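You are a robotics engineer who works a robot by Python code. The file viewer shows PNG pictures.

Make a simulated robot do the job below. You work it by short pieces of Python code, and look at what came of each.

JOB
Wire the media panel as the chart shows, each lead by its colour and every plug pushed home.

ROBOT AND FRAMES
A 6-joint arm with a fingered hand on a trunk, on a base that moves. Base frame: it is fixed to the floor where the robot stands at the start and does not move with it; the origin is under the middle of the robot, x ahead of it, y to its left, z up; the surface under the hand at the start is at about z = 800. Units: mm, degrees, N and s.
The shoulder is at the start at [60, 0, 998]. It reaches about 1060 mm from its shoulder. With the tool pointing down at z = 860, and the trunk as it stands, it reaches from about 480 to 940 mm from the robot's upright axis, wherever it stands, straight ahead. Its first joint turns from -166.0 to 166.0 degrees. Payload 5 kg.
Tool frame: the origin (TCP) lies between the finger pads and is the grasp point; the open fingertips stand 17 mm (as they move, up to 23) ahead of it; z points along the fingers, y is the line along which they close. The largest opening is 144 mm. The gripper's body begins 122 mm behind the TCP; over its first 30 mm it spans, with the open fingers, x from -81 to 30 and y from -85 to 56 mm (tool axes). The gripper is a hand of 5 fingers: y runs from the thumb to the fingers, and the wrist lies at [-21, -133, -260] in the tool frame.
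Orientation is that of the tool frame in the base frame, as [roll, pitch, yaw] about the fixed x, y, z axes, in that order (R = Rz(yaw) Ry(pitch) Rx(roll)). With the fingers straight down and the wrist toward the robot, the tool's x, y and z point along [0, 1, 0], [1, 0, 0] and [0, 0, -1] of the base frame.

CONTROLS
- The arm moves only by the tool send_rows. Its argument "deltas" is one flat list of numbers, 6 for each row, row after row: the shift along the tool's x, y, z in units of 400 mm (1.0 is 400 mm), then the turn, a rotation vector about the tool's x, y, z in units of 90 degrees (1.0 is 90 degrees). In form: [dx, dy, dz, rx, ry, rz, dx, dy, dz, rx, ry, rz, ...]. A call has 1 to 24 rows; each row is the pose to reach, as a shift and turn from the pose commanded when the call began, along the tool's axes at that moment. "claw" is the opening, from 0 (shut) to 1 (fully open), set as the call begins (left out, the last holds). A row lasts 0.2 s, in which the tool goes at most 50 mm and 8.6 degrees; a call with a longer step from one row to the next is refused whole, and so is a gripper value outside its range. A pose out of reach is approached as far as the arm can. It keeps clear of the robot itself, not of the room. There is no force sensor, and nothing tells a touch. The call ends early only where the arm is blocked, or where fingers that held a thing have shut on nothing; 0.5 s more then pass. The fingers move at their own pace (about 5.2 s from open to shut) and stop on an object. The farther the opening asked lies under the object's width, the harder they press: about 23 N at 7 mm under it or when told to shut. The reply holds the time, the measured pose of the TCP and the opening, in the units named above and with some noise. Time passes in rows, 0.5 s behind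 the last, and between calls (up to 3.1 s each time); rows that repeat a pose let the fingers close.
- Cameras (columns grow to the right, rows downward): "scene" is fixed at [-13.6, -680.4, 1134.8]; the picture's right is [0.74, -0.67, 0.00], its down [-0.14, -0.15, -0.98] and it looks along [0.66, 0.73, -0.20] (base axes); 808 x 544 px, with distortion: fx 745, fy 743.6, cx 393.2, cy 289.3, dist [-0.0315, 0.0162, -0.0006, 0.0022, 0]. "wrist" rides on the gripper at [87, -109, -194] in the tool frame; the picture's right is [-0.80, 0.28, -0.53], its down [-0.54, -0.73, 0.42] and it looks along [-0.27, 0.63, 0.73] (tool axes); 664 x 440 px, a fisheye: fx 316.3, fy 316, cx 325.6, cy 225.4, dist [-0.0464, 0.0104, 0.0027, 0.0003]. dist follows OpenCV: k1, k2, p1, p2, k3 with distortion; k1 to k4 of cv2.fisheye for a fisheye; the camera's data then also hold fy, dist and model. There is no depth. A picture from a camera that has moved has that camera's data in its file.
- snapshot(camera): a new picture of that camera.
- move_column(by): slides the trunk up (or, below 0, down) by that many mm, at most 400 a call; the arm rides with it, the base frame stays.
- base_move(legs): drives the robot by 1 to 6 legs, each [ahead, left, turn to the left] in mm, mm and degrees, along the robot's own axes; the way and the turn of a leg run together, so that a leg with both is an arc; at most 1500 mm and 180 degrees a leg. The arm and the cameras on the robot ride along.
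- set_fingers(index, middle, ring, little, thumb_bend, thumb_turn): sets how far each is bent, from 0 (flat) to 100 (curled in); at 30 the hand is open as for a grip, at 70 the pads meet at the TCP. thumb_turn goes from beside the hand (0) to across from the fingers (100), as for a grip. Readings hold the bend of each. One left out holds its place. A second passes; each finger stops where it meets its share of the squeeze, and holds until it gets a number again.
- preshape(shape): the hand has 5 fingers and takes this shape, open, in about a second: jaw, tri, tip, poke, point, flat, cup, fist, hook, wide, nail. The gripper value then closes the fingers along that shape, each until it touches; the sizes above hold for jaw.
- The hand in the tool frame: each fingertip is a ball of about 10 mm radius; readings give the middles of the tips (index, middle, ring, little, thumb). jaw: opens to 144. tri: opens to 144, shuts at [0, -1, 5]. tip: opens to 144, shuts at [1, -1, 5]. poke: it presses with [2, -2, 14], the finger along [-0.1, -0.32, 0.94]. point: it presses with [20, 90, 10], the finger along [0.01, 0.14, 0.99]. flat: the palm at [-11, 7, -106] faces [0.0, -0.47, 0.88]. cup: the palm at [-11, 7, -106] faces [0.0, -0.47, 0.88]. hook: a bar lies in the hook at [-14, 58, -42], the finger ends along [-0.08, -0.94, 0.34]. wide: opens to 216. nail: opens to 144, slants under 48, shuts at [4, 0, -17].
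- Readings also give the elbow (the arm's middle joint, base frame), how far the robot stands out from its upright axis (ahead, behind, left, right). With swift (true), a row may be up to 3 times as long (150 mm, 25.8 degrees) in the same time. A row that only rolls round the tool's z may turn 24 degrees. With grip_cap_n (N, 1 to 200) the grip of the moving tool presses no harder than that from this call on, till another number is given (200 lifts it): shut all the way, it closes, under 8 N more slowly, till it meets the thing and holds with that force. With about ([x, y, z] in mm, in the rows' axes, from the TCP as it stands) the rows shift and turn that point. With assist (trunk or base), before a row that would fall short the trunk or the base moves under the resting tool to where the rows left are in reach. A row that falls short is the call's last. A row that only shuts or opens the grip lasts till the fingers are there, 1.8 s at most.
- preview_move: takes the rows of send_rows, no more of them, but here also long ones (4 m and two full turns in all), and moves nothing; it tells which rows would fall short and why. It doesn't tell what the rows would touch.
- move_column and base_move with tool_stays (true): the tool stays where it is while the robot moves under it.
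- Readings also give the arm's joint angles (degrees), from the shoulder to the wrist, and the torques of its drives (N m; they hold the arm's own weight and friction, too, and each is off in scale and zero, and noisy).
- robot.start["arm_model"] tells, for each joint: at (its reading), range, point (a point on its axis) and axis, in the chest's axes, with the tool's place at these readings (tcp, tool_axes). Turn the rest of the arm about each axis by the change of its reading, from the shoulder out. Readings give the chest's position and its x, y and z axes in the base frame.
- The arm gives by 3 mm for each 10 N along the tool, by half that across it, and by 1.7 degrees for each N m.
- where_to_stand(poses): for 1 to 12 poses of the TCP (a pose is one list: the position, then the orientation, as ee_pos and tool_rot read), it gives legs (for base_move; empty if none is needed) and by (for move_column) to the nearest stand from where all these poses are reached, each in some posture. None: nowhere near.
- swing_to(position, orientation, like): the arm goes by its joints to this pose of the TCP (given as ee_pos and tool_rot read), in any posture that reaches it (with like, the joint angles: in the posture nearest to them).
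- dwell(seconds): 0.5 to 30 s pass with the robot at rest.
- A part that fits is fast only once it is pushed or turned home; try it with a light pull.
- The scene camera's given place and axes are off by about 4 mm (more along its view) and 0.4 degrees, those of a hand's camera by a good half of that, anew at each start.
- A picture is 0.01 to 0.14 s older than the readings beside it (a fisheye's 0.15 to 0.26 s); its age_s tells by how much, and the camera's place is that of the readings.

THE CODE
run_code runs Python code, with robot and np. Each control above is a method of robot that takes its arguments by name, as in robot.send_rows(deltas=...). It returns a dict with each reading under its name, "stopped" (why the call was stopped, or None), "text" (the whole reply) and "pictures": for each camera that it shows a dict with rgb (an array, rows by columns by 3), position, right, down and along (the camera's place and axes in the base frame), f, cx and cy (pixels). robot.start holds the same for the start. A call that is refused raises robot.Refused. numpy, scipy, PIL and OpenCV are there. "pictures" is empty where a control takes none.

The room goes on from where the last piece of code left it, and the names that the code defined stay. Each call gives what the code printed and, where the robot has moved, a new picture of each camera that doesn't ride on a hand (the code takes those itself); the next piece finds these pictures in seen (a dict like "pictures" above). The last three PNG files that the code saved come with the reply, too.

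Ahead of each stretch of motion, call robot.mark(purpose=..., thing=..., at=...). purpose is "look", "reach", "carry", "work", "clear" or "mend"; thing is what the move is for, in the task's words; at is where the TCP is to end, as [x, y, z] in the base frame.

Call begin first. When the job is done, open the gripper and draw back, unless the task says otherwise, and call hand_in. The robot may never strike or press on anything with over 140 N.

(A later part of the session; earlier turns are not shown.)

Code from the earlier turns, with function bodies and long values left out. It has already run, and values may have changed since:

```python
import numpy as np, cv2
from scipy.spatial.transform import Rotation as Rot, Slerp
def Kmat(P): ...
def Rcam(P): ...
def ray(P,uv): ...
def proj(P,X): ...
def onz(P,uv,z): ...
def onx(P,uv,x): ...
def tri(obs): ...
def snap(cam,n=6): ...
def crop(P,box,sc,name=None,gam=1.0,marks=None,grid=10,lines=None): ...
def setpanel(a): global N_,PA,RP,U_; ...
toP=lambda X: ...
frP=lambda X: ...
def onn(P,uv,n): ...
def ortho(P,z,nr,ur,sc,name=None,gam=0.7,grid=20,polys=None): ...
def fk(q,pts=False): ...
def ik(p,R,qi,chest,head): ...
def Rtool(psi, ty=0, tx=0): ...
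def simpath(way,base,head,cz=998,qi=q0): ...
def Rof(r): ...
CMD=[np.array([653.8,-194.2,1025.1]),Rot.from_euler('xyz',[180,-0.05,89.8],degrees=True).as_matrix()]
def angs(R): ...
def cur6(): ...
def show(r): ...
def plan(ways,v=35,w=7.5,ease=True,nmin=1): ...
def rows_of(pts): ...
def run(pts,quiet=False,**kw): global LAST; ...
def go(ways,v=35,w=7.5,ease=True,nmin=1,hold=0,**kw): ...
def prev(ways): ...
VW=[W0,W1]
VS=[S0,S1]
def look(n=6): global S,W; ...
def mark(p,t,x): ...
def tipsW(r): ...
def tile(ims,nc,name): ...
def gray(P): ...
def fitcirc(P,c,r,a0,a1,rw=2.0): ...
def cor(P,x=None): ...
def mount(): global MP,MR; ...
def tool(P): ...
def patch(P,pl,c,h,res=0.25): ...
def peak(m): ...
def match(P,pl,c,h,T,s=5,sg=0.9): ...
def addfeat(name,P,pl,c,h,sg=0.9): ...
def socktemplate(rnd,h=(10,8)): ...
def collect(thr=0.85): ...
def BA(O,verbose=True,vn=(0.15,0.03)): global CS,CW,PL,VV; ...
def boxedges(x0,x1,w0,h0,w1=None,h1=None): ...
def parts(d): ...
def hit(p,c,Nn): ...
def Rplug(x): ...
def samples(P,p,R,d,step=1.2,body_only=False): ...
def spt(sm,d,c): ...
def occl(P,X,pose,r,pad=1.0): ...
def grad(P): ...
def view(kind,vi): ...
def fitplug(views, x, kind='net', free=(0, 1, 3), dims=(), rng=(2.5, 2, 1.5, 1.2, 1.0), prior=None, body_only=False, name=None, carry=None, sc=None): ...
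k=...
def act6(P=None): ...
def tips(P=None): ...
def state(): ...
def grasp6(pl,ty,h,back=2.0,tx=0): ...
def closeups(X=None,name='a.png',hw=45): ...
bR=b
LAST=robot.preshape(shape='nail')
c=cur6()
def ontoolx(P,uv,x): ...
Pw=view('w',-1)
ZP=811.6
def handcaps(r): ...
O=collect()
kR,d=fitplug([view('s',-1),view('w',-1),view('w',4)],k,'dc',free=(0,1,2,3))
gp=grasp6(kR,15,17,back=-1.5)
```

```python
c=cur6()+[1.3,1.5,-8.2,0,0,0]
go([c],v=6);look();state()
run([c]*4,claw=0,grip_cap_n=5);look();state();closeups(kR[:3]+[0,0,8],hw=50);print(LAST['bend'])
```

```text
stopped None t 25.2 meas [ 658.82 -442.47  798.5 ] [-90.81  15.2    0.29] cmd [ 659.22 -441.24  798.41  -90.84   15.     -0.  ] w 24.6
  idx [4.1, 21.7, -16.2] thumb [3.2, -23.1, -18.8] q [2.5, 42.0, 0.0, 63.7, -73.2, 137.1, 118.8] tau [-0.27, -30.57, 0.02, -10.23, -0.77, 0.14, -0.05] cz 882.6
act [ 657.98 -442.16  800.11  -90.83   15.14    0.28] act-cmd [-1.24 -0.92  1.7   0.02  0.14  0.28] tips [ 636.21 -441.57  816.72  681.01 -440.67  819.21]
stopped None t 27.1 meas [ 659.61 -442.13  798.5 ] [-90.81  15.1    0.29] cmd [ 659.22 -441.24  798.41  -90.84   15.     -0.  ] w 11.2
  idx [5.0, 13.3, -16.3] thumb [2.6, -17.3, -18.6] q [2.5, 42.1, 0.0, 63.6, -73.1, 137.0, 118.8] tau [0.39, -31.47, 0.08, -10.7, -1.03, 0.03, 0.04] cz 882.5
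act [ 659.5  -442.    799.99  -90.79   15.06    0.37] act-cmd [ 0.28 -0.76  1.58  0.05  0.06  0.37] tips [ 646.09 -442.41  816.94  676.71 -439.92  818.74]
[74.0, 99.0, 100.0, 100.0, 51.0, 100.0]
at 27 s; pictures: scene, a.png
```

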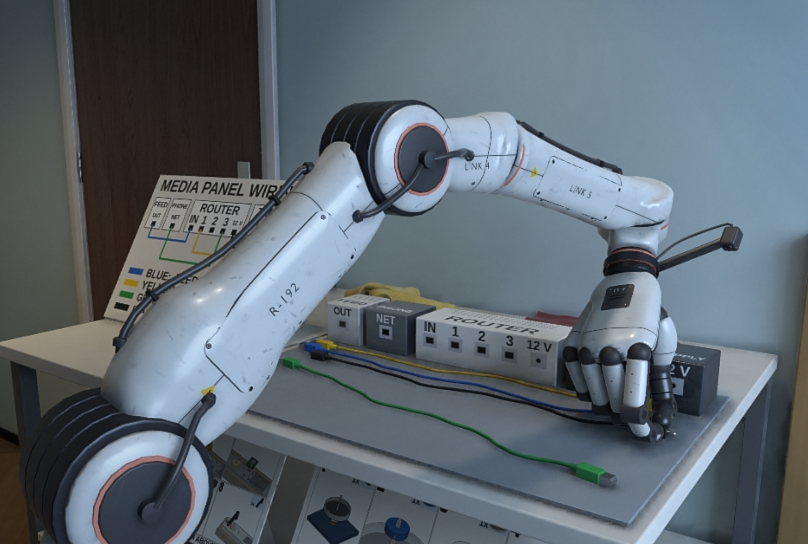

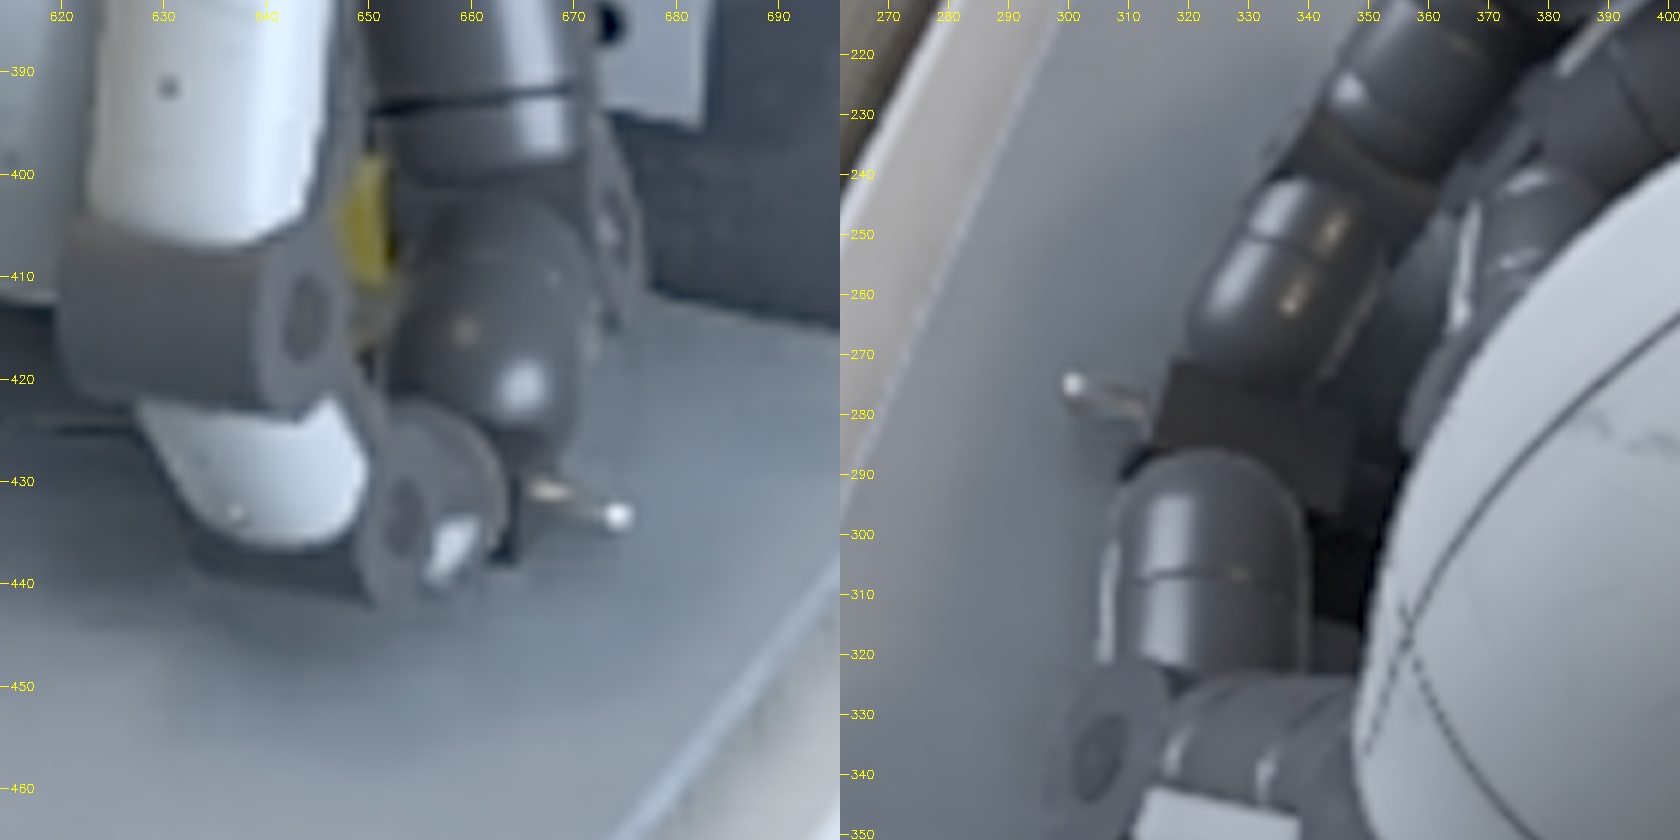

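```python
c=cur6()
mark('carry','black lead, right plug',(580,-462,799))
go([c+[-2,0,16,0,0,0],c+[-20,-3,26,3,0,0]],v=9);look();state();closeups(tips().mean(0),hw=50);print(LAST['bend'])
def guess():
    t=tips().mean(0);a=act6();ps=np.radians(a[3]);return np.array([t[0],t[1],t[2]-5.5,a[3],0,0])
x,d=fitplug([view('s',-1),view('w',-1)],guess(),'dc',free=range(6),name='b.png',prior=[3,3,3,10,10,10],rng=(3,2.5,2,1.5,1.2,1))
```

```text
stopped None t 28.6 meas [ 639.01 -447.88  824.2 ] [-87.76  15.2    0.1 ] cmd [ 639.22 -444.24  824.41  -87.84   15.     -0.  ] w 10.1
  idx [5.4, 13.9, -16.2] thumb [3.1, -18.0, -17.7] q [2.8, 36.5, 0.0, 69.1, -73.6, 135.0, 117.2] tau [0.02, -30.07, -0.01, -11.75, -1.48, 0.09, 0.03] cz 882.5
act [ 638.89 -446.72  824.08  -87.73   15.18    0.23] act-cmd [-0.33 -2.48 -0.33  0.11  0.18  0.23] tips [ 624.97 -448.24  841.07  656.74 -444.37  842.05]
[74.0, 97.0, 99.0, 100.0, 51.0, 100.0]
fit [ 640.68 -444.63  835.39  -82.81    6.8    -4.22] {} sd [0.24 0.09 0.3  0.82 1.07 2.61] n [23, 50] rms 1.23
at 29 s; pictures: scene, a.png, b.png
```

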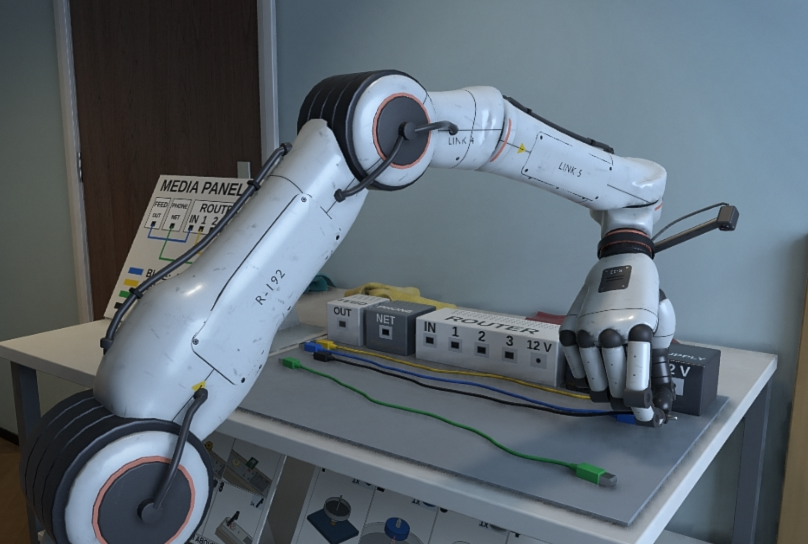

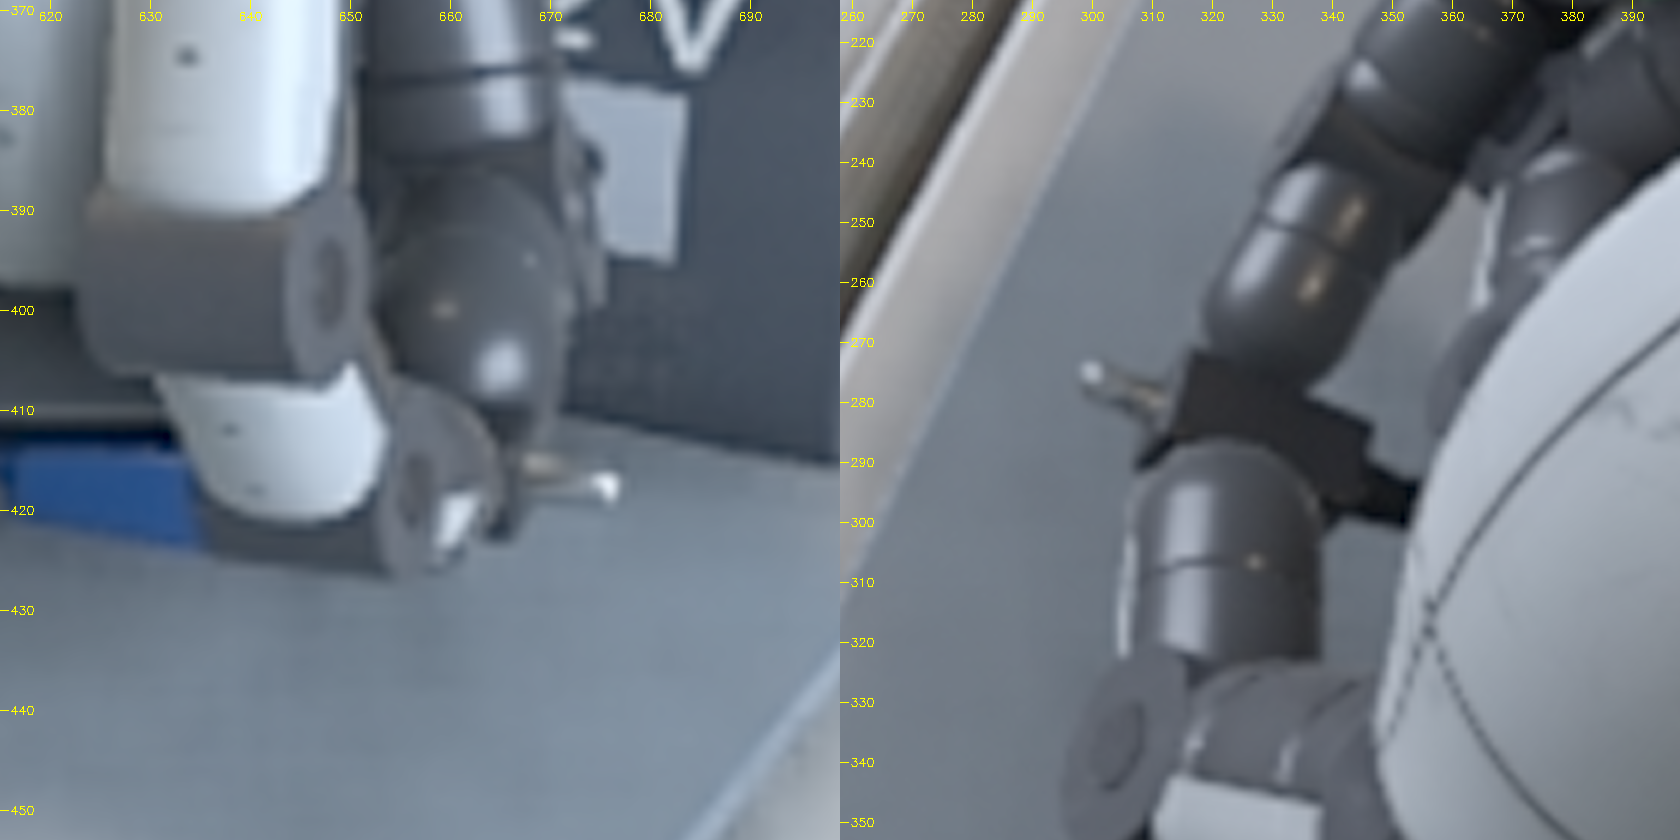

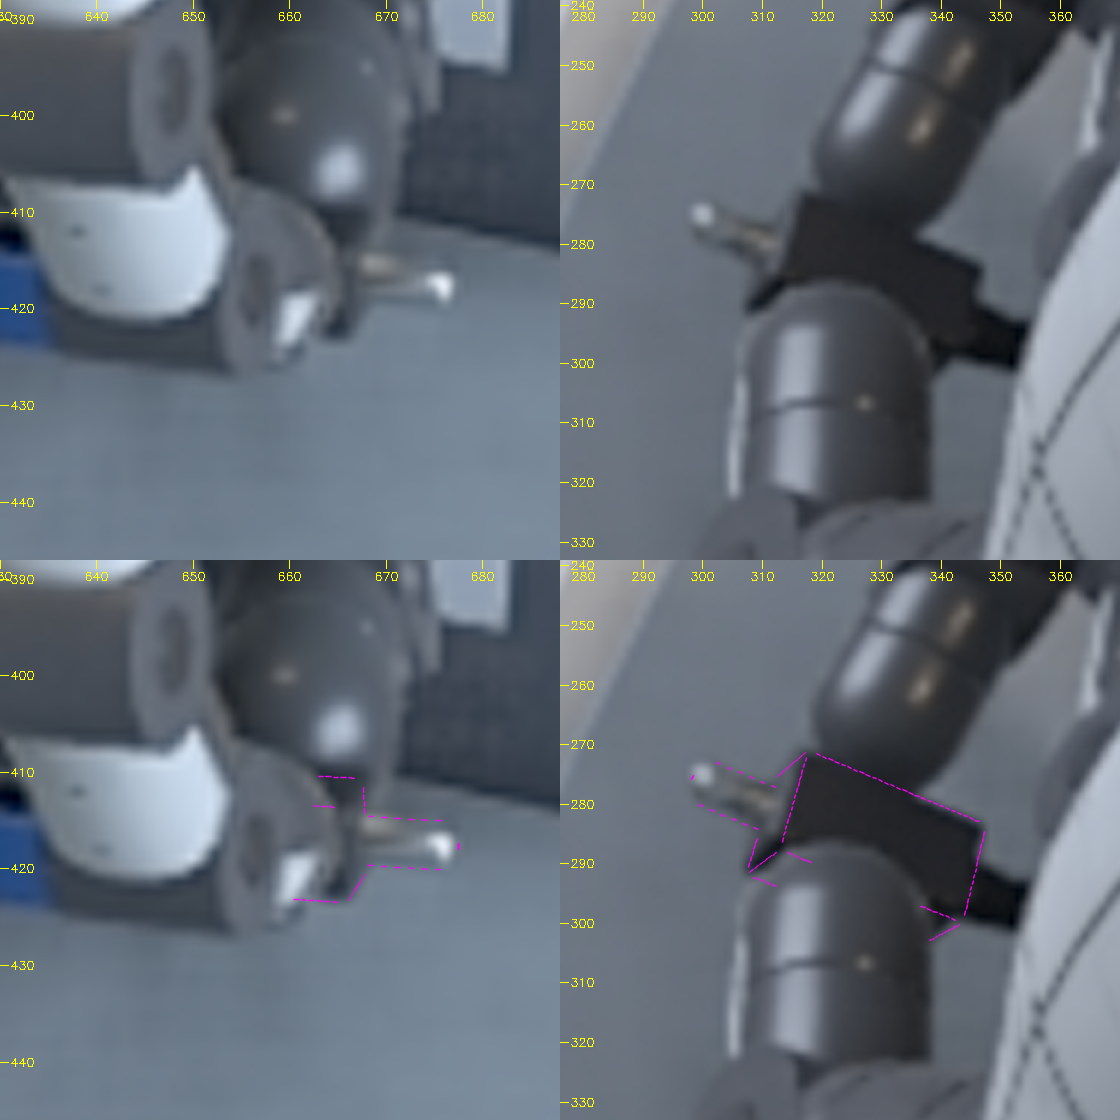

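```python
def inhand(x,P=None):
    p,R=tool(P or VW[-1]);return R.T@(frP(x[:3])-p),R.T@Rplug(x)
def outhand(H,P=None,pose=None):
    p,R=pose or tool(P or VW[-1]);a=Rot.from_matrix(RP.T@R@H[1]).as_euler('ZYX',degrees=True);return np.r_[toP(p+R@H[0]),a[0],-a[1],a[2]]
def hdesc(H): 
    a=Rot.from_matrix(np.diag([1,-1,-1.])@H[1]).as_euler('ZYX',degrees=True);return np.r_[H[0],a[0],-a[1],a[2]]
H=inhand(x);print('inhand',hdesc(H))
pts=plan([(595,-460,818,-84,15),(577,-464,804,-84,15)],v=22)
run(pts[:-2],quiet=True);run(np.r_[pts[-2:],pts[-1:]],grip_cap_n=16,claw=0);look();state()
x,d=fitplug([view('s',-1),view('w',-1)],outhand(H),'dc',free=range(6),name='b.png',prior=[3,3,3,10,10,10],rng=(3,2.5,2,1.5,1.2,1));print('inhand',hdesc(inhand(x)))
```

```text
inhand [  1.01  -1.92 -11.44   4.96  -8.35  -3.14]
stopped None t 30.8 meas [ 577.5 -466.2  804.2] [-84.29  15.     0.  ] cmd [ 577. -464.  804.  -84.   15.    0.] w 9.1
  idx [4.4, 13.6, -16.0] thumb [3.2, -17.0, -18.4] q [5.6, 27.2, 0.0, 86.6, -66.2, 119.1, 124.9] tau [0.21, -26.64, -0.12, -12.05, -1.62, 0.36, -0.01] cz 882.5
act [ 577.26 -465.19  803.23  -84.25   15.02   -0.06] act-cmd [ 0.26 -1.19 -0.77 -0.25  0.02 -0.06] tips [ 563.75 -466.65  819.84  594.02 -461.81  821.82]
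fit [ 580.59 -462.82  817.55  -88.94   -7.35    1.83] {} sd [0.21 0.08 0.36 0.7  1.11 4.1 ] n [18, 37] rms 0.96
inhand [  1.76  -3.53 -14.36  -5.02 -22.32   0.58]
at 31 s; pictures: scene, b.png
```

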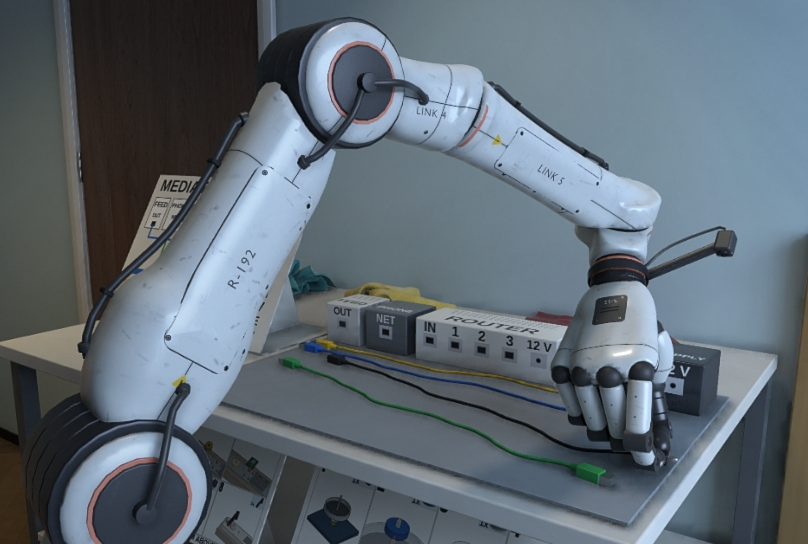

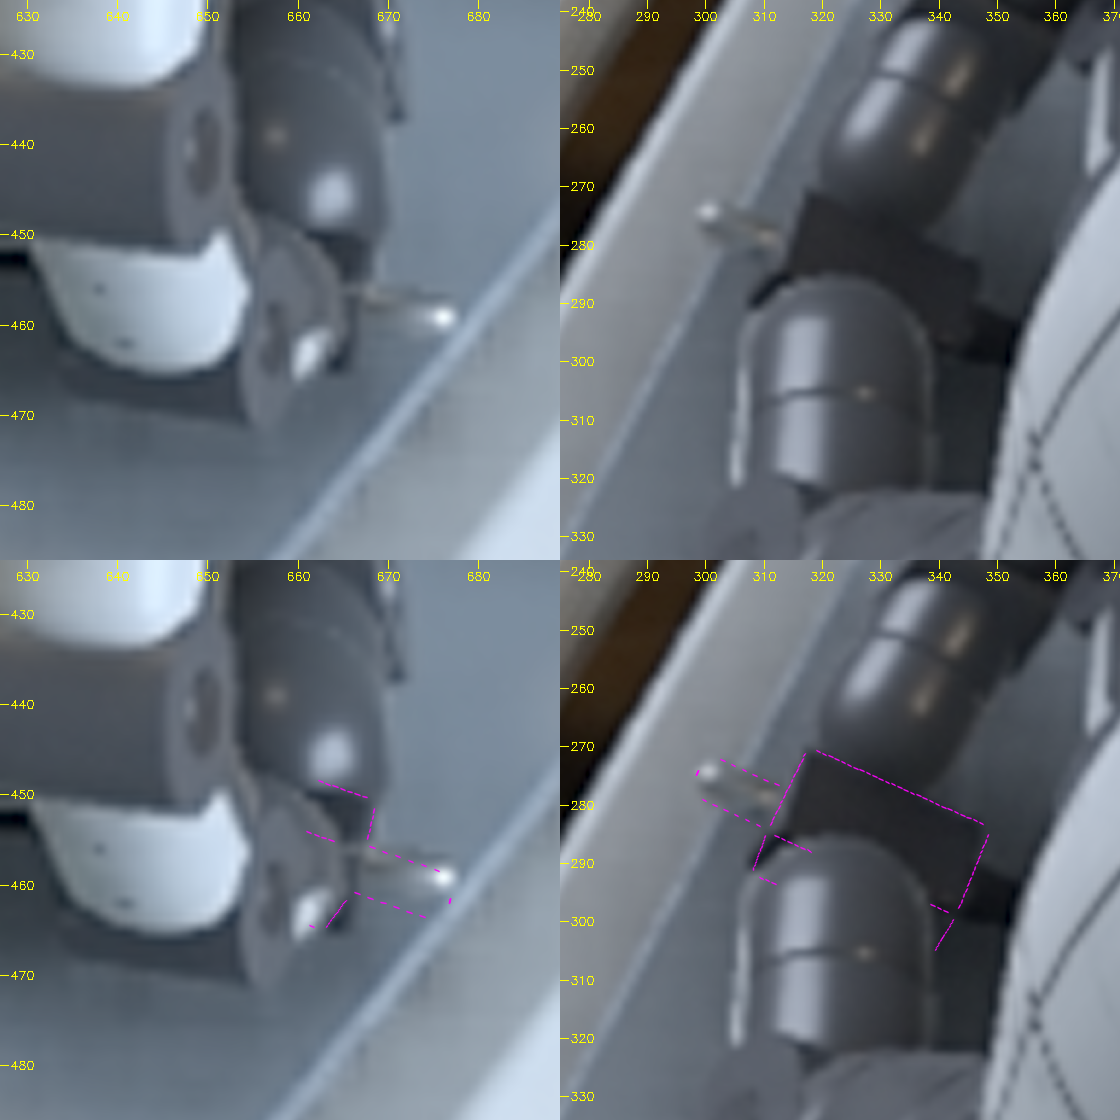

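```python
c=cur6()+[0,0,-2.5,0,0,0]
run([c],quiet=True)
mark('clear','black lead, right plug',c+[0,0,25,0,0,0])
run([c,c,c,c+[0,0,5,0,0,0],c+[2,1,16,0,0,0],c+[10,6,28,2,0,0]],claw=0.16);look();state()
ROPEN=VW[-1]['r']
def clear(x6,r=None,verbose=True):
    x6=np.r_[x6,np.zeros(6-len(x6))];R=RP.T@Rtool(*x6[3:6]);caps=handcaps(r or ROPEN)
    caps=[(a,b,13.5 if rad==15.5 else rad) for a,b,rad in caps]+[(np.array([87,-109,-194.]),np.array([90,-118,-205.]),25),(np.array([87,-109,-194.]),np.array([0,-70,-185.]),10),(np.array([-21,-65,-170.]),np.array([-21,-133,-260.]),48)]
    db=(1e9,);dc=(1e9,)
    for j,(a,b,rad) in enumerate(caps):
        for t in np.linspace(0,1,7):
            p=x6[:3]+R@(a+t*(b-a));q=np.clip(p,[746.3,-468,800],[832,126,872]);db=min(db,(round(np.linalg.norm(p-q)-rad,1),j))
            e=np.array([153,0,260.]);s=np.clip((p-[629,0,802])@e/(e@e),0,1.02);q=np.array([629,max(p[1],160),802])+s*e;dc=min(dc,(round(np.linalg.norm(p-q)-rad,1),j))
    if verbose: print('clear boxes',db,'chart',dc)
    return db[0],dc[0]
def byfinger(f,pos,psi,ty,tx=0,r=None):
    R=RP.T@Rtool(psi,ty,tx);return np.r_[np.array(pos)-R@(r or ROPEN)['fingertips'][f],psi,ty,tx]
for psi,ty in[(-70,15),(-60,15),(-60,20),(-50,18)]: print(psi,ty,end=' ');clear(byfinger(4,(703,-397,821),psi,ty))
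for n in(668,664,660): clear(grasp6([n,-400,0,-88],15,11))
bR,d=fitplug([view('s',8),view('w',-1)],[683.3,-402.2,811.6,-88,0,0],free=(0,1,2,3))
crop(VW[-1],(0,0,664,440),2.2,'a.png',0.7,grid=20)
```

```text
stopped None t 33.9 meas [ 587.66 -460.94  828.7 ] [-81.91  14.7   -0.1 ] cmd [ 587.  -458.   829.5  -82.    15.     0. ] w 23.3
  idx [2.3, 22.7, -15.1] thumb [3.6, -23.0, -18.2] q [4.5, 26.4, 0.0, 84.2, -69.0, 123.1, 120.2] tau [0.36, -26.86, 0.05, -11.82, -1.59, -0.01, 0.12] cz 882.5
act [ 586.36 -457.92  826.91  -82.03   14.79    0.02] act-cmd [-0.64  0.08 -2.59 -0.03 -0.21  0.02] tips [ 563.65 -459.45  842.09  608.97 -453.58  845.43]
-70 15 clear boxes (np.float64(-3.3), 6) chart (np.float64(390.2), 17)
-60 15 clear boxes (np.float64(2.7), 6) chart (np.float64(379.5), 17)
-60 20 clear boxes (np.float64(4.9), 6) chart (np.float64(362.9), 17)
-50 18 clear boxes (np.float64(10.1), 4) chart (np.float64(365.1), 17)
clear boxes (np.float64(1.7), 6) chart (np.float64(419.3), 17)
clear boxes (np.float64(5.7), 6) chart (np.float64(419.2), 17)
clear boxes (np.float64(9.7), 6) chart (np.float64(419.1), 17)
fit [ 683.74 -401.17  811.96  -85.72    0.      0.  ] {} sd [0.08 0.16 0.1  0.33] n [95, 44] rms 1.08
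at 34 s; pictures: scene, a.png
```

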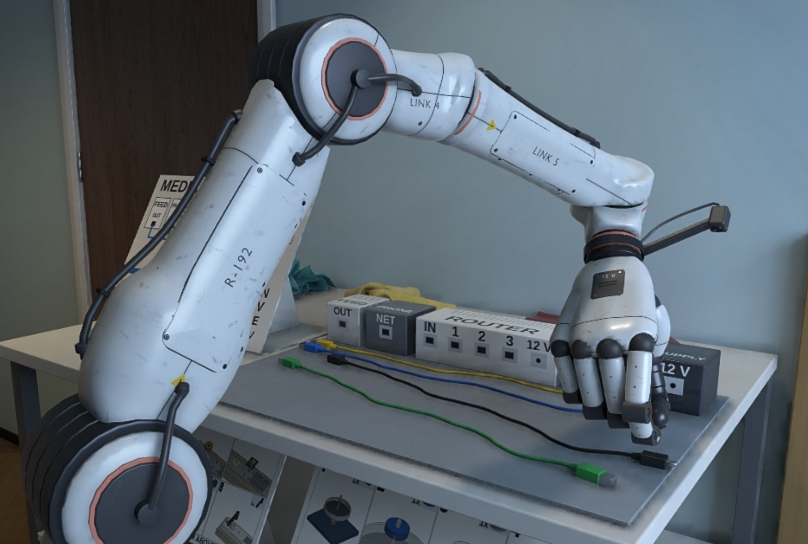

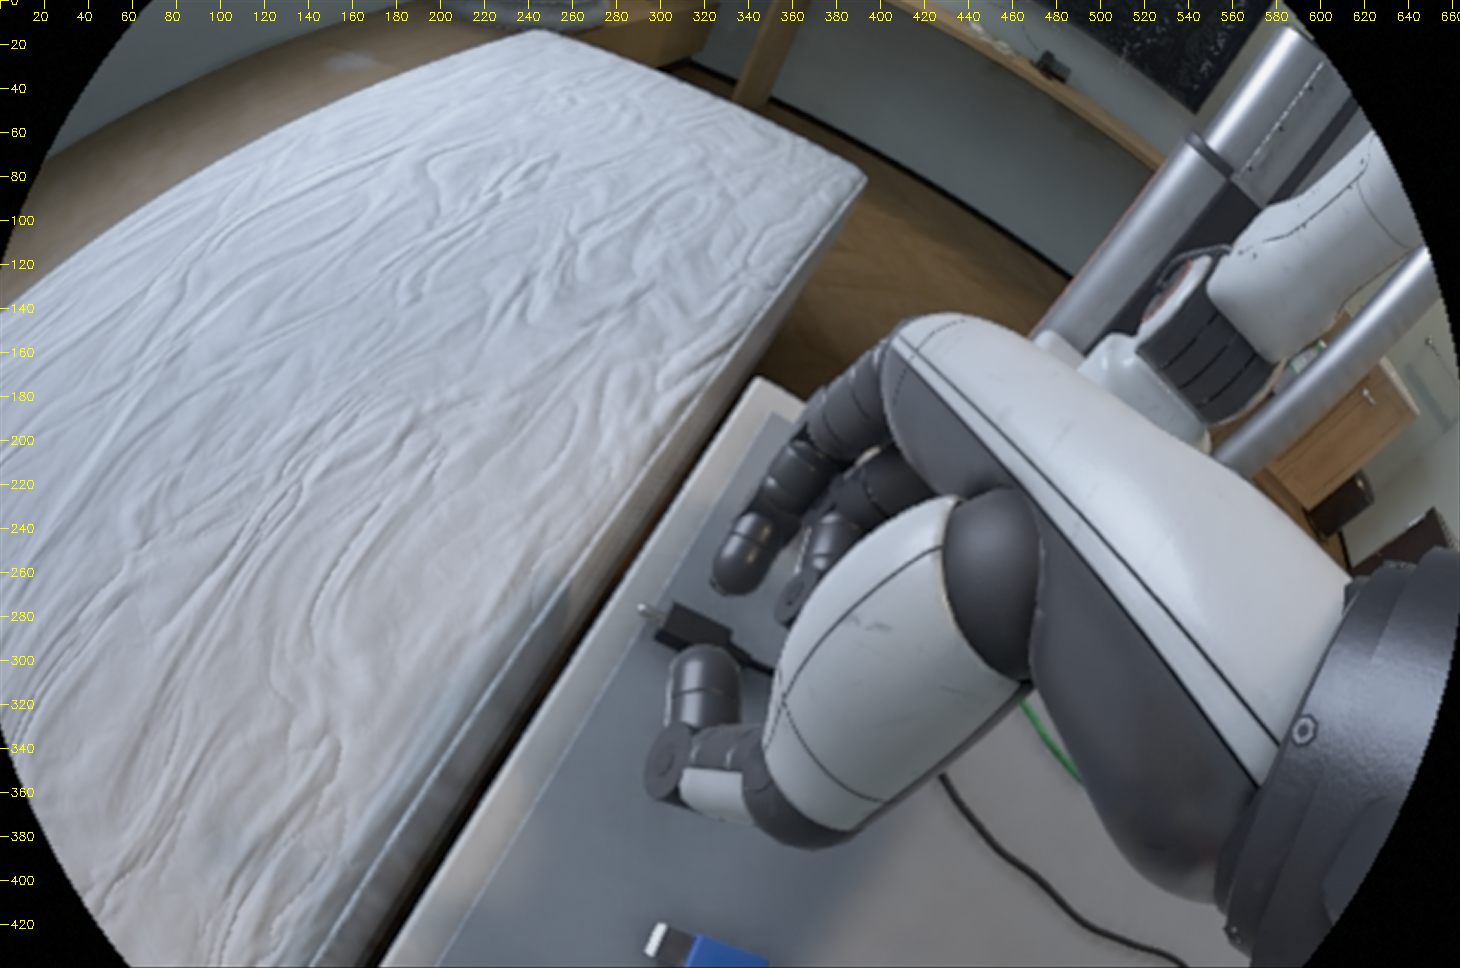

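```python
R27={'fingertips':[[4.1,23.3,-16.2],[-12.6,-4.7,-66.4],[-34.8,-10.1,-79.3],[-52.5,-11.8,-88.2],[3,-25.3,-17.9]]}
a=byfinger(4,(704,-394.5,821.5),-56,15,r=R27);b_=byfinger(4,(679,-394.5,821.5),-70,15,r=R27);clear(a,R27)
mark('reach','blue lead, right plug',b_)
go([a+[-8,0,26,0,0,0],a+[0,0,8,0,0,0],a],v=25,claw=0.19);look();state()
go([b_],v=12);look();state()
bR,d=fitplug([view('s',-1),view('w',-1)],[662,-401,ZP,-75,0,0],free=(0,1,3),rng=(6,5,4,3,2,1.5,1),name='b.png')
```

```text
clear boxes (np.float64(5.2), 6) chart (np.float64(375.9), 17)
stopped None t 35.8 meas [ 683.89 -411.49  801.1 ] [-55.94  15.     0.19] cmd [ 684.   -410.09  803.43  -56.     15.      0.  ] w 25.7
  idx [2.8, 24.7, -16.6] thumb [3.2, -25.6, -17.7] q [-4.7, 30.4, 0.0, 82.1, -68.6, 108.7, 115.6] tau [0.73, -29.15, -0.13, -11.27, -1.82, -0.18, 0.07] cz 882.5
act [ 684.41 -412.05  802.05  -55.99   15.22    0.13] act-cmd [ 0.41 -1.96 -1.39  0.01  0.22  0.13] tips [ 662.98 -424.51  818.74  704.72 -396.46  820.02]
stopped None t 36.9 meas [ 656.18 -406.17  802.9 ] [-69.74  15.2    0.19] cmd [ 655.82 -404.78  803.43  -70.     15.      0.  ] w 26.4
  idx [2.8, 24.7, -16.6] thumb [3.2, -25.6, -17.7] q [-3.6, 31.5, 0.0, 80.2, -68.4, 118.4, 120.1] tau [0.45, -28.87, -0.13, -11.82, -1.79, 0.19, 0.04] cz 882.5
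act [ 656.21 -406.78  803.1   -69.73   15.22    0.21] act-cmd [ 0.39 -2.   -0.33  0.27  0.22  0.21] tips [ 632.4  -413.8   819.76  679.62 -396.47  821.11]
fit [ 660.92 -402.28  811.6   -94.63    0.      0.  ] {} sd [0.06 0.09 0.36] n [19, 73] rms 1.09
at 37 s; pictures: scene, b.png
```

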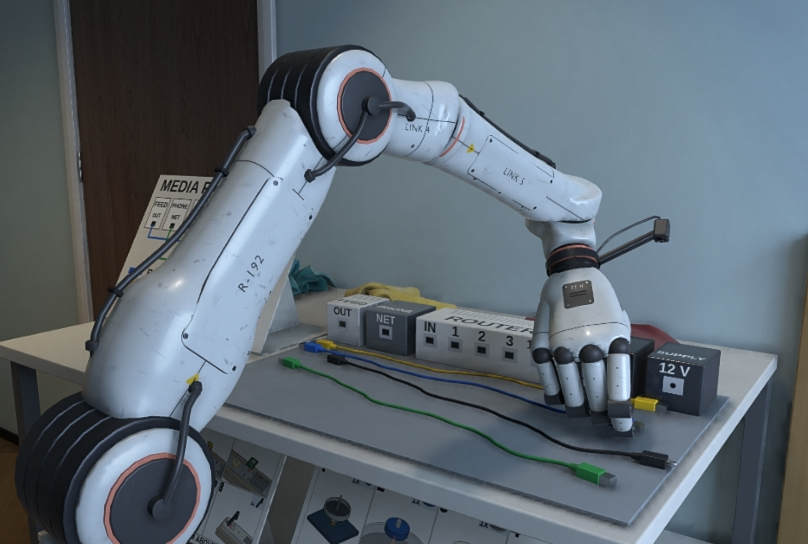

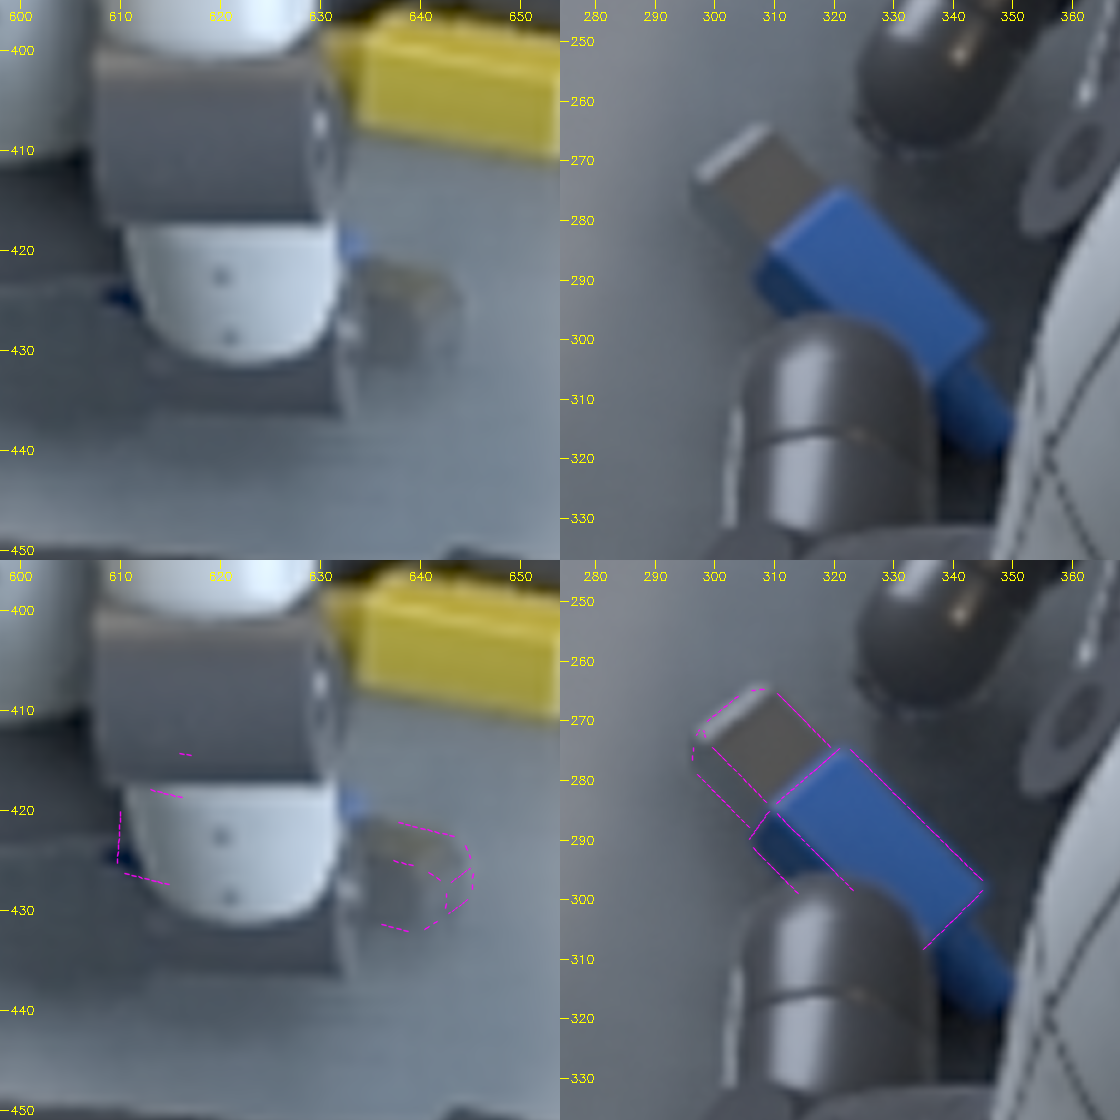

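```python
def final(pl,ty,back=4,dpsi=-1.5,h=11.0,off=None):
    q=np.array(pl,float);q[3]+=dpsi;g=grasp6(q,ty,h,back);o=(act6()-cur6()) if off is None else np.array(off);o[2]=np.clip(o[2],-.5,.7);o[3:]=0;return g-o
g=final(bR,18,off=[0.2,-1,0.3,0,0,0]);clear(g);print(g)
mark('reach','blue lead, right plug',g)
go([g+[0,0,3.5,0,0,0]],v=10);look();state()
bR,d=fitplug([view('w',-1)],bR,free=(0,1,3),name='b.png')
print(final(bR,18)-cur6())
```

```text
clear boxes (np.float64(5.7), 6) chart (np.float64(426.4), 17)
[ 659.75 -399.06  799.39  -96.13   18.      0.  ]
stopped None t 38.5 meas [ 660.12 -400.79  803.2 ] [-96.12  17.8   -0.1 ] cmd [ 659.75 -399.06  802.89  -96.13   18.     -0.  ] w 25.7
  idx [2.8, 24.7, -16.6] thumb [3.2, -25.6, -17.7] q [-1.1, 42.5, 0.0, 63.2, -74.9, 143.3, 123.5] tau [0.21, -33.0, 0.12, -11.09, -1.06, 0.04, 0.06] cz 882.5
act [ 660.12 -400.16  802.53  -96.16   17.85   -0.23] act-cmd [ 0.37 -1.1  -0.36 -0.03 -0.15 -0.23] tips [ 635.89 -395.11  819.29  685.9  -400.55  820.26]
fit [ 661.08 -401.58  811.6   -96.95    0.      0.  ] {} sd [0.05 0.08 0.35] n [82] rms 0.61
[ 0.09  0.84 -2.84 -2.32  0.    0.  ]
at 38 s; pictures: scene, b.png
```

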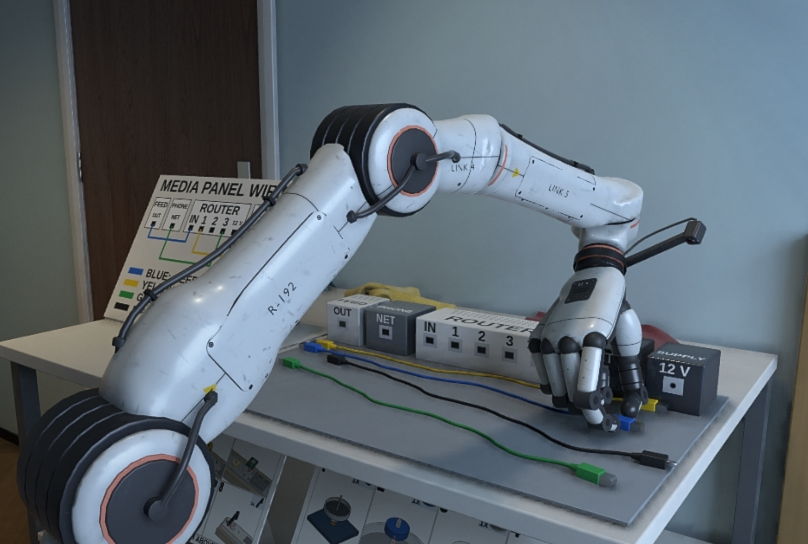

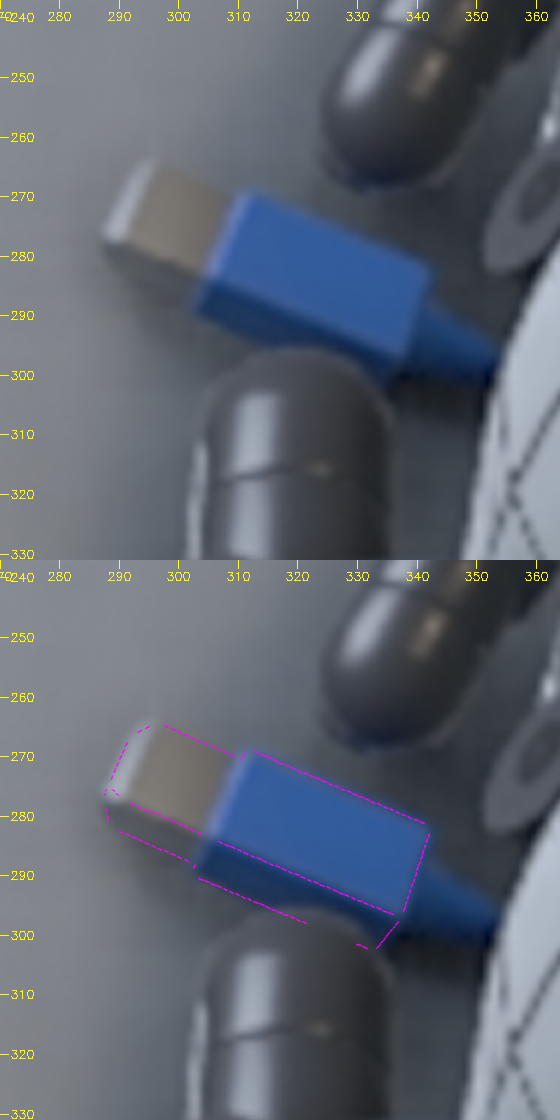

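```python
c=cur6()+[0,0.8,-3.8,-1.5,0,0]
run([c],quiet=True)
run([c]*4,claw=0,grip_cap_n=5);look();state()
x,d=fitplug([view('s',-1),view('w',-1)],bR,free=range(6),prior=[3,3,3,10,10,10]);H=inhand(x);print('inhand',hdesc(H))
mark('carry','blue lead, right plug to ROUTER IN',(731,-78,828))
go([c+[0,0,16,0,0,0],c+[0,-10,30,2,0,0]],v=9);look();state()
x,d=fitplug([view('s',-1),view('w',-1)],outhand(H),free=range(6),prior=[3,3,3,10,10,10],name='b.png');H=inhand(x);print('inhand',hdesc(H))
```

```text
stopped None t 41.0 meas [ 658.59 -401.68  799.6 ] [-97.46  18.1    0.1 ] cmd [ 659.75 -398.26  799.09  -97.63   18.     -0.  ] w 9.5
  idx [4.3, 13.7, -15.8] thumb [3.7, -17.6, -18.1] q [-0.9, 42.9, 0.0, 63.0, -74.4, 143.4, 124.8] tau [0.21, -30.63, 0.01, -10.41, -0.74, 0.22, -0.09] cz 882.5
act [ 658.98 -399.72  799.41  -97.52   18.08    0.05] act-cmd [-0.77 -1.46  0.32  0.11  0.08  0.05] tips [ 645.49 -397.12  815.75  676.69 -399.94  817.78]
fit [ 661.15 -401.05  812.1   -94.83   -0.8     2.39] {} sd [0.17 0.09 0.23 0.65 1.01 1.07] n [54, 47] rms 0.89
inhand [  4.92  -2.34 -11.75   2.84 -18.86   3.22]
stopped None t 42.5 meas [ 658.72 -410.51  827.8 ] [-95.56  17.7    0.1 ] cmd [ 659.75 -408.26  829.09  -95.63   18.     -0.  ] w 9.0
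  idx [4.5, 14.0, -14.7] thumb [3.5, -17.4, -18.6] q [-0.3, 41.4, 0.0, 61.2, -80.1, 148.3, 117.2] tau [-0.28, -32.12, -0.3, -11.73, -1.28, -0.09, 0.08] cz 882.5
act [ 658.01 -408.72  828.63  -95.58   17.79    0.04] act-cmd [-1.74 -0.46 -0.46  0.04 -0.21  0.04] tips [ 644.08 -407.15  843.99  675.54 -408.07  847.42]
fit [ 659.46 -410.07  839.58  -92.51    0.28    0.15] {} sd [0.15 0.1  0.21 0.64 0.85 0.89] n [53, 53] rms 0.96
inhand [  4.49  -1.58 -10.06   3.23 -17.49   1.09]
at 43 s; pictures: scene, b.png
```

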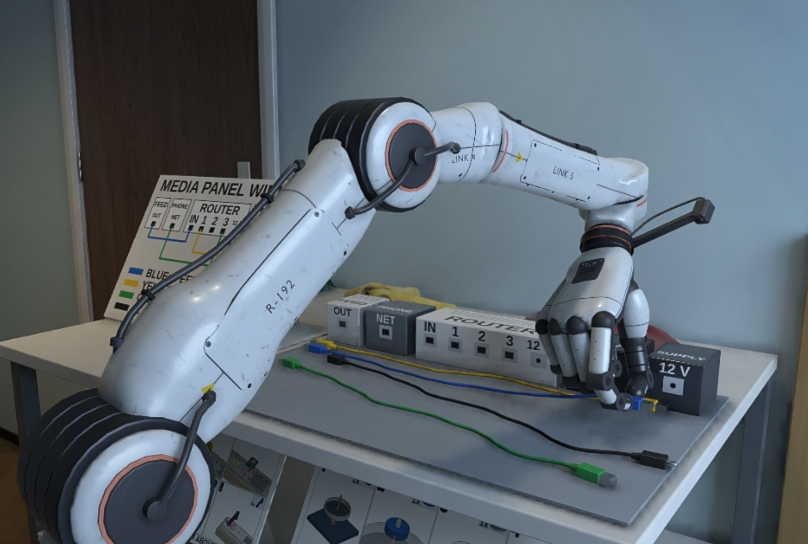

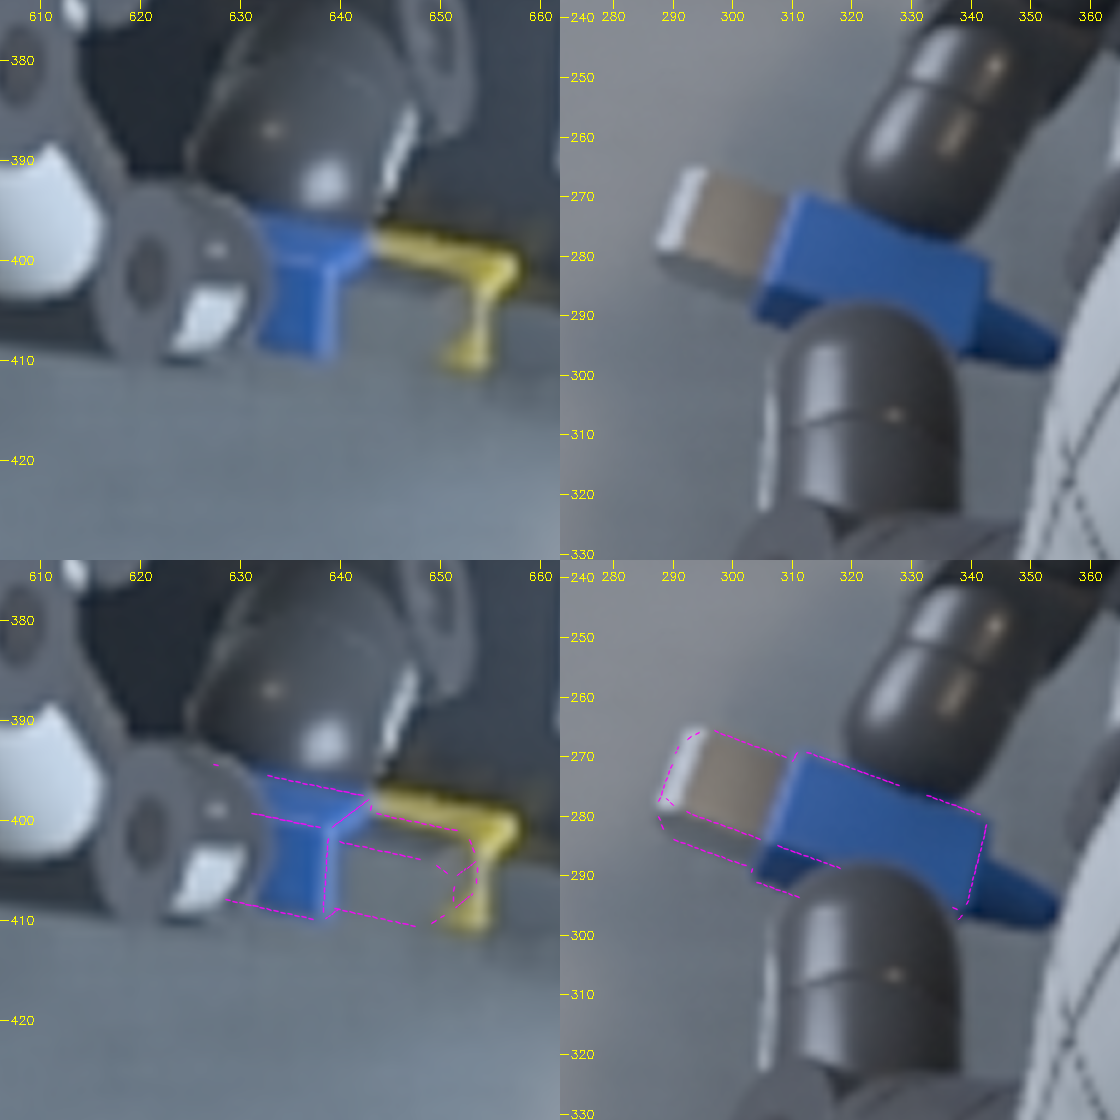

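```python
go([(660,-440,830,-94,18)],v=10,claw=0,grip_cap_n=14)
go([(662,-512,832,-94,18)],v=28);look();state()
x,d=fitplug([view('s',-1),view('w',-1)],outhand(H),free=range(6),prior=[3,3,3,10,10,10],name='b.png');H=inhand(x);print('inhand',hdesc(H))
ortho(view('s',-1),811,(420,780),(-500,180),2.2,'a.png')
```

```text
stopped None t 43.9 meas [ 659.61 -442.13  830.  ] [-94.16  18.1    0.1 ] cmd [ 660. -440.  830.  -94.   18.    0.] w 7.6
  idx [4.4, 13.0, -14.9] thumb [3.0, -17.6, -18.1] q [1.9, 42.4, 0.0, 59.5, -81.3, 146.7, 114.7] tau [-0.05, -32.85, -0.04, -11.16, -1.23, -0.43, 0.08] cz 882.5
stopped None t 45.5 meas [ 662.23 -513.73  831.1 ] [-93.86  17.9    0.1 ] cmd [ 662. -512.  832.  -94.   18.    0.] w 8.1
  idx [5.2, 12.6, -16.5] thumb [3.0, -17.6, -18.1] q [7.5, 47.7, 0.0, 50.4, -87.4, 149.5, 105.0] tau [0.03, -34.09, -0.38, -11.74, -1.52, -0.69, 0.0] cz 882.5
act [ 661.95 -512.53  830.38  -93.8    17.95    0.14] act-cmd [-0.05 -0.53 -1.62  0.2  -0.05  0.14] tips [ 649.35 -511.55  847.65  679.65 -510.97  848.57]
fit [ 663.88 -514.1   842.56  -89.38    0.36    2.9 ] {} sd [0.19 0.09 0.21 0.73 0.79 0.95] n [42, 42] rms 0.9
inhand [  5.13  -2.06 -11.13   4.64 -17.55   4.19]
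at 45 s; pictures: scene, b.png, a.png
```

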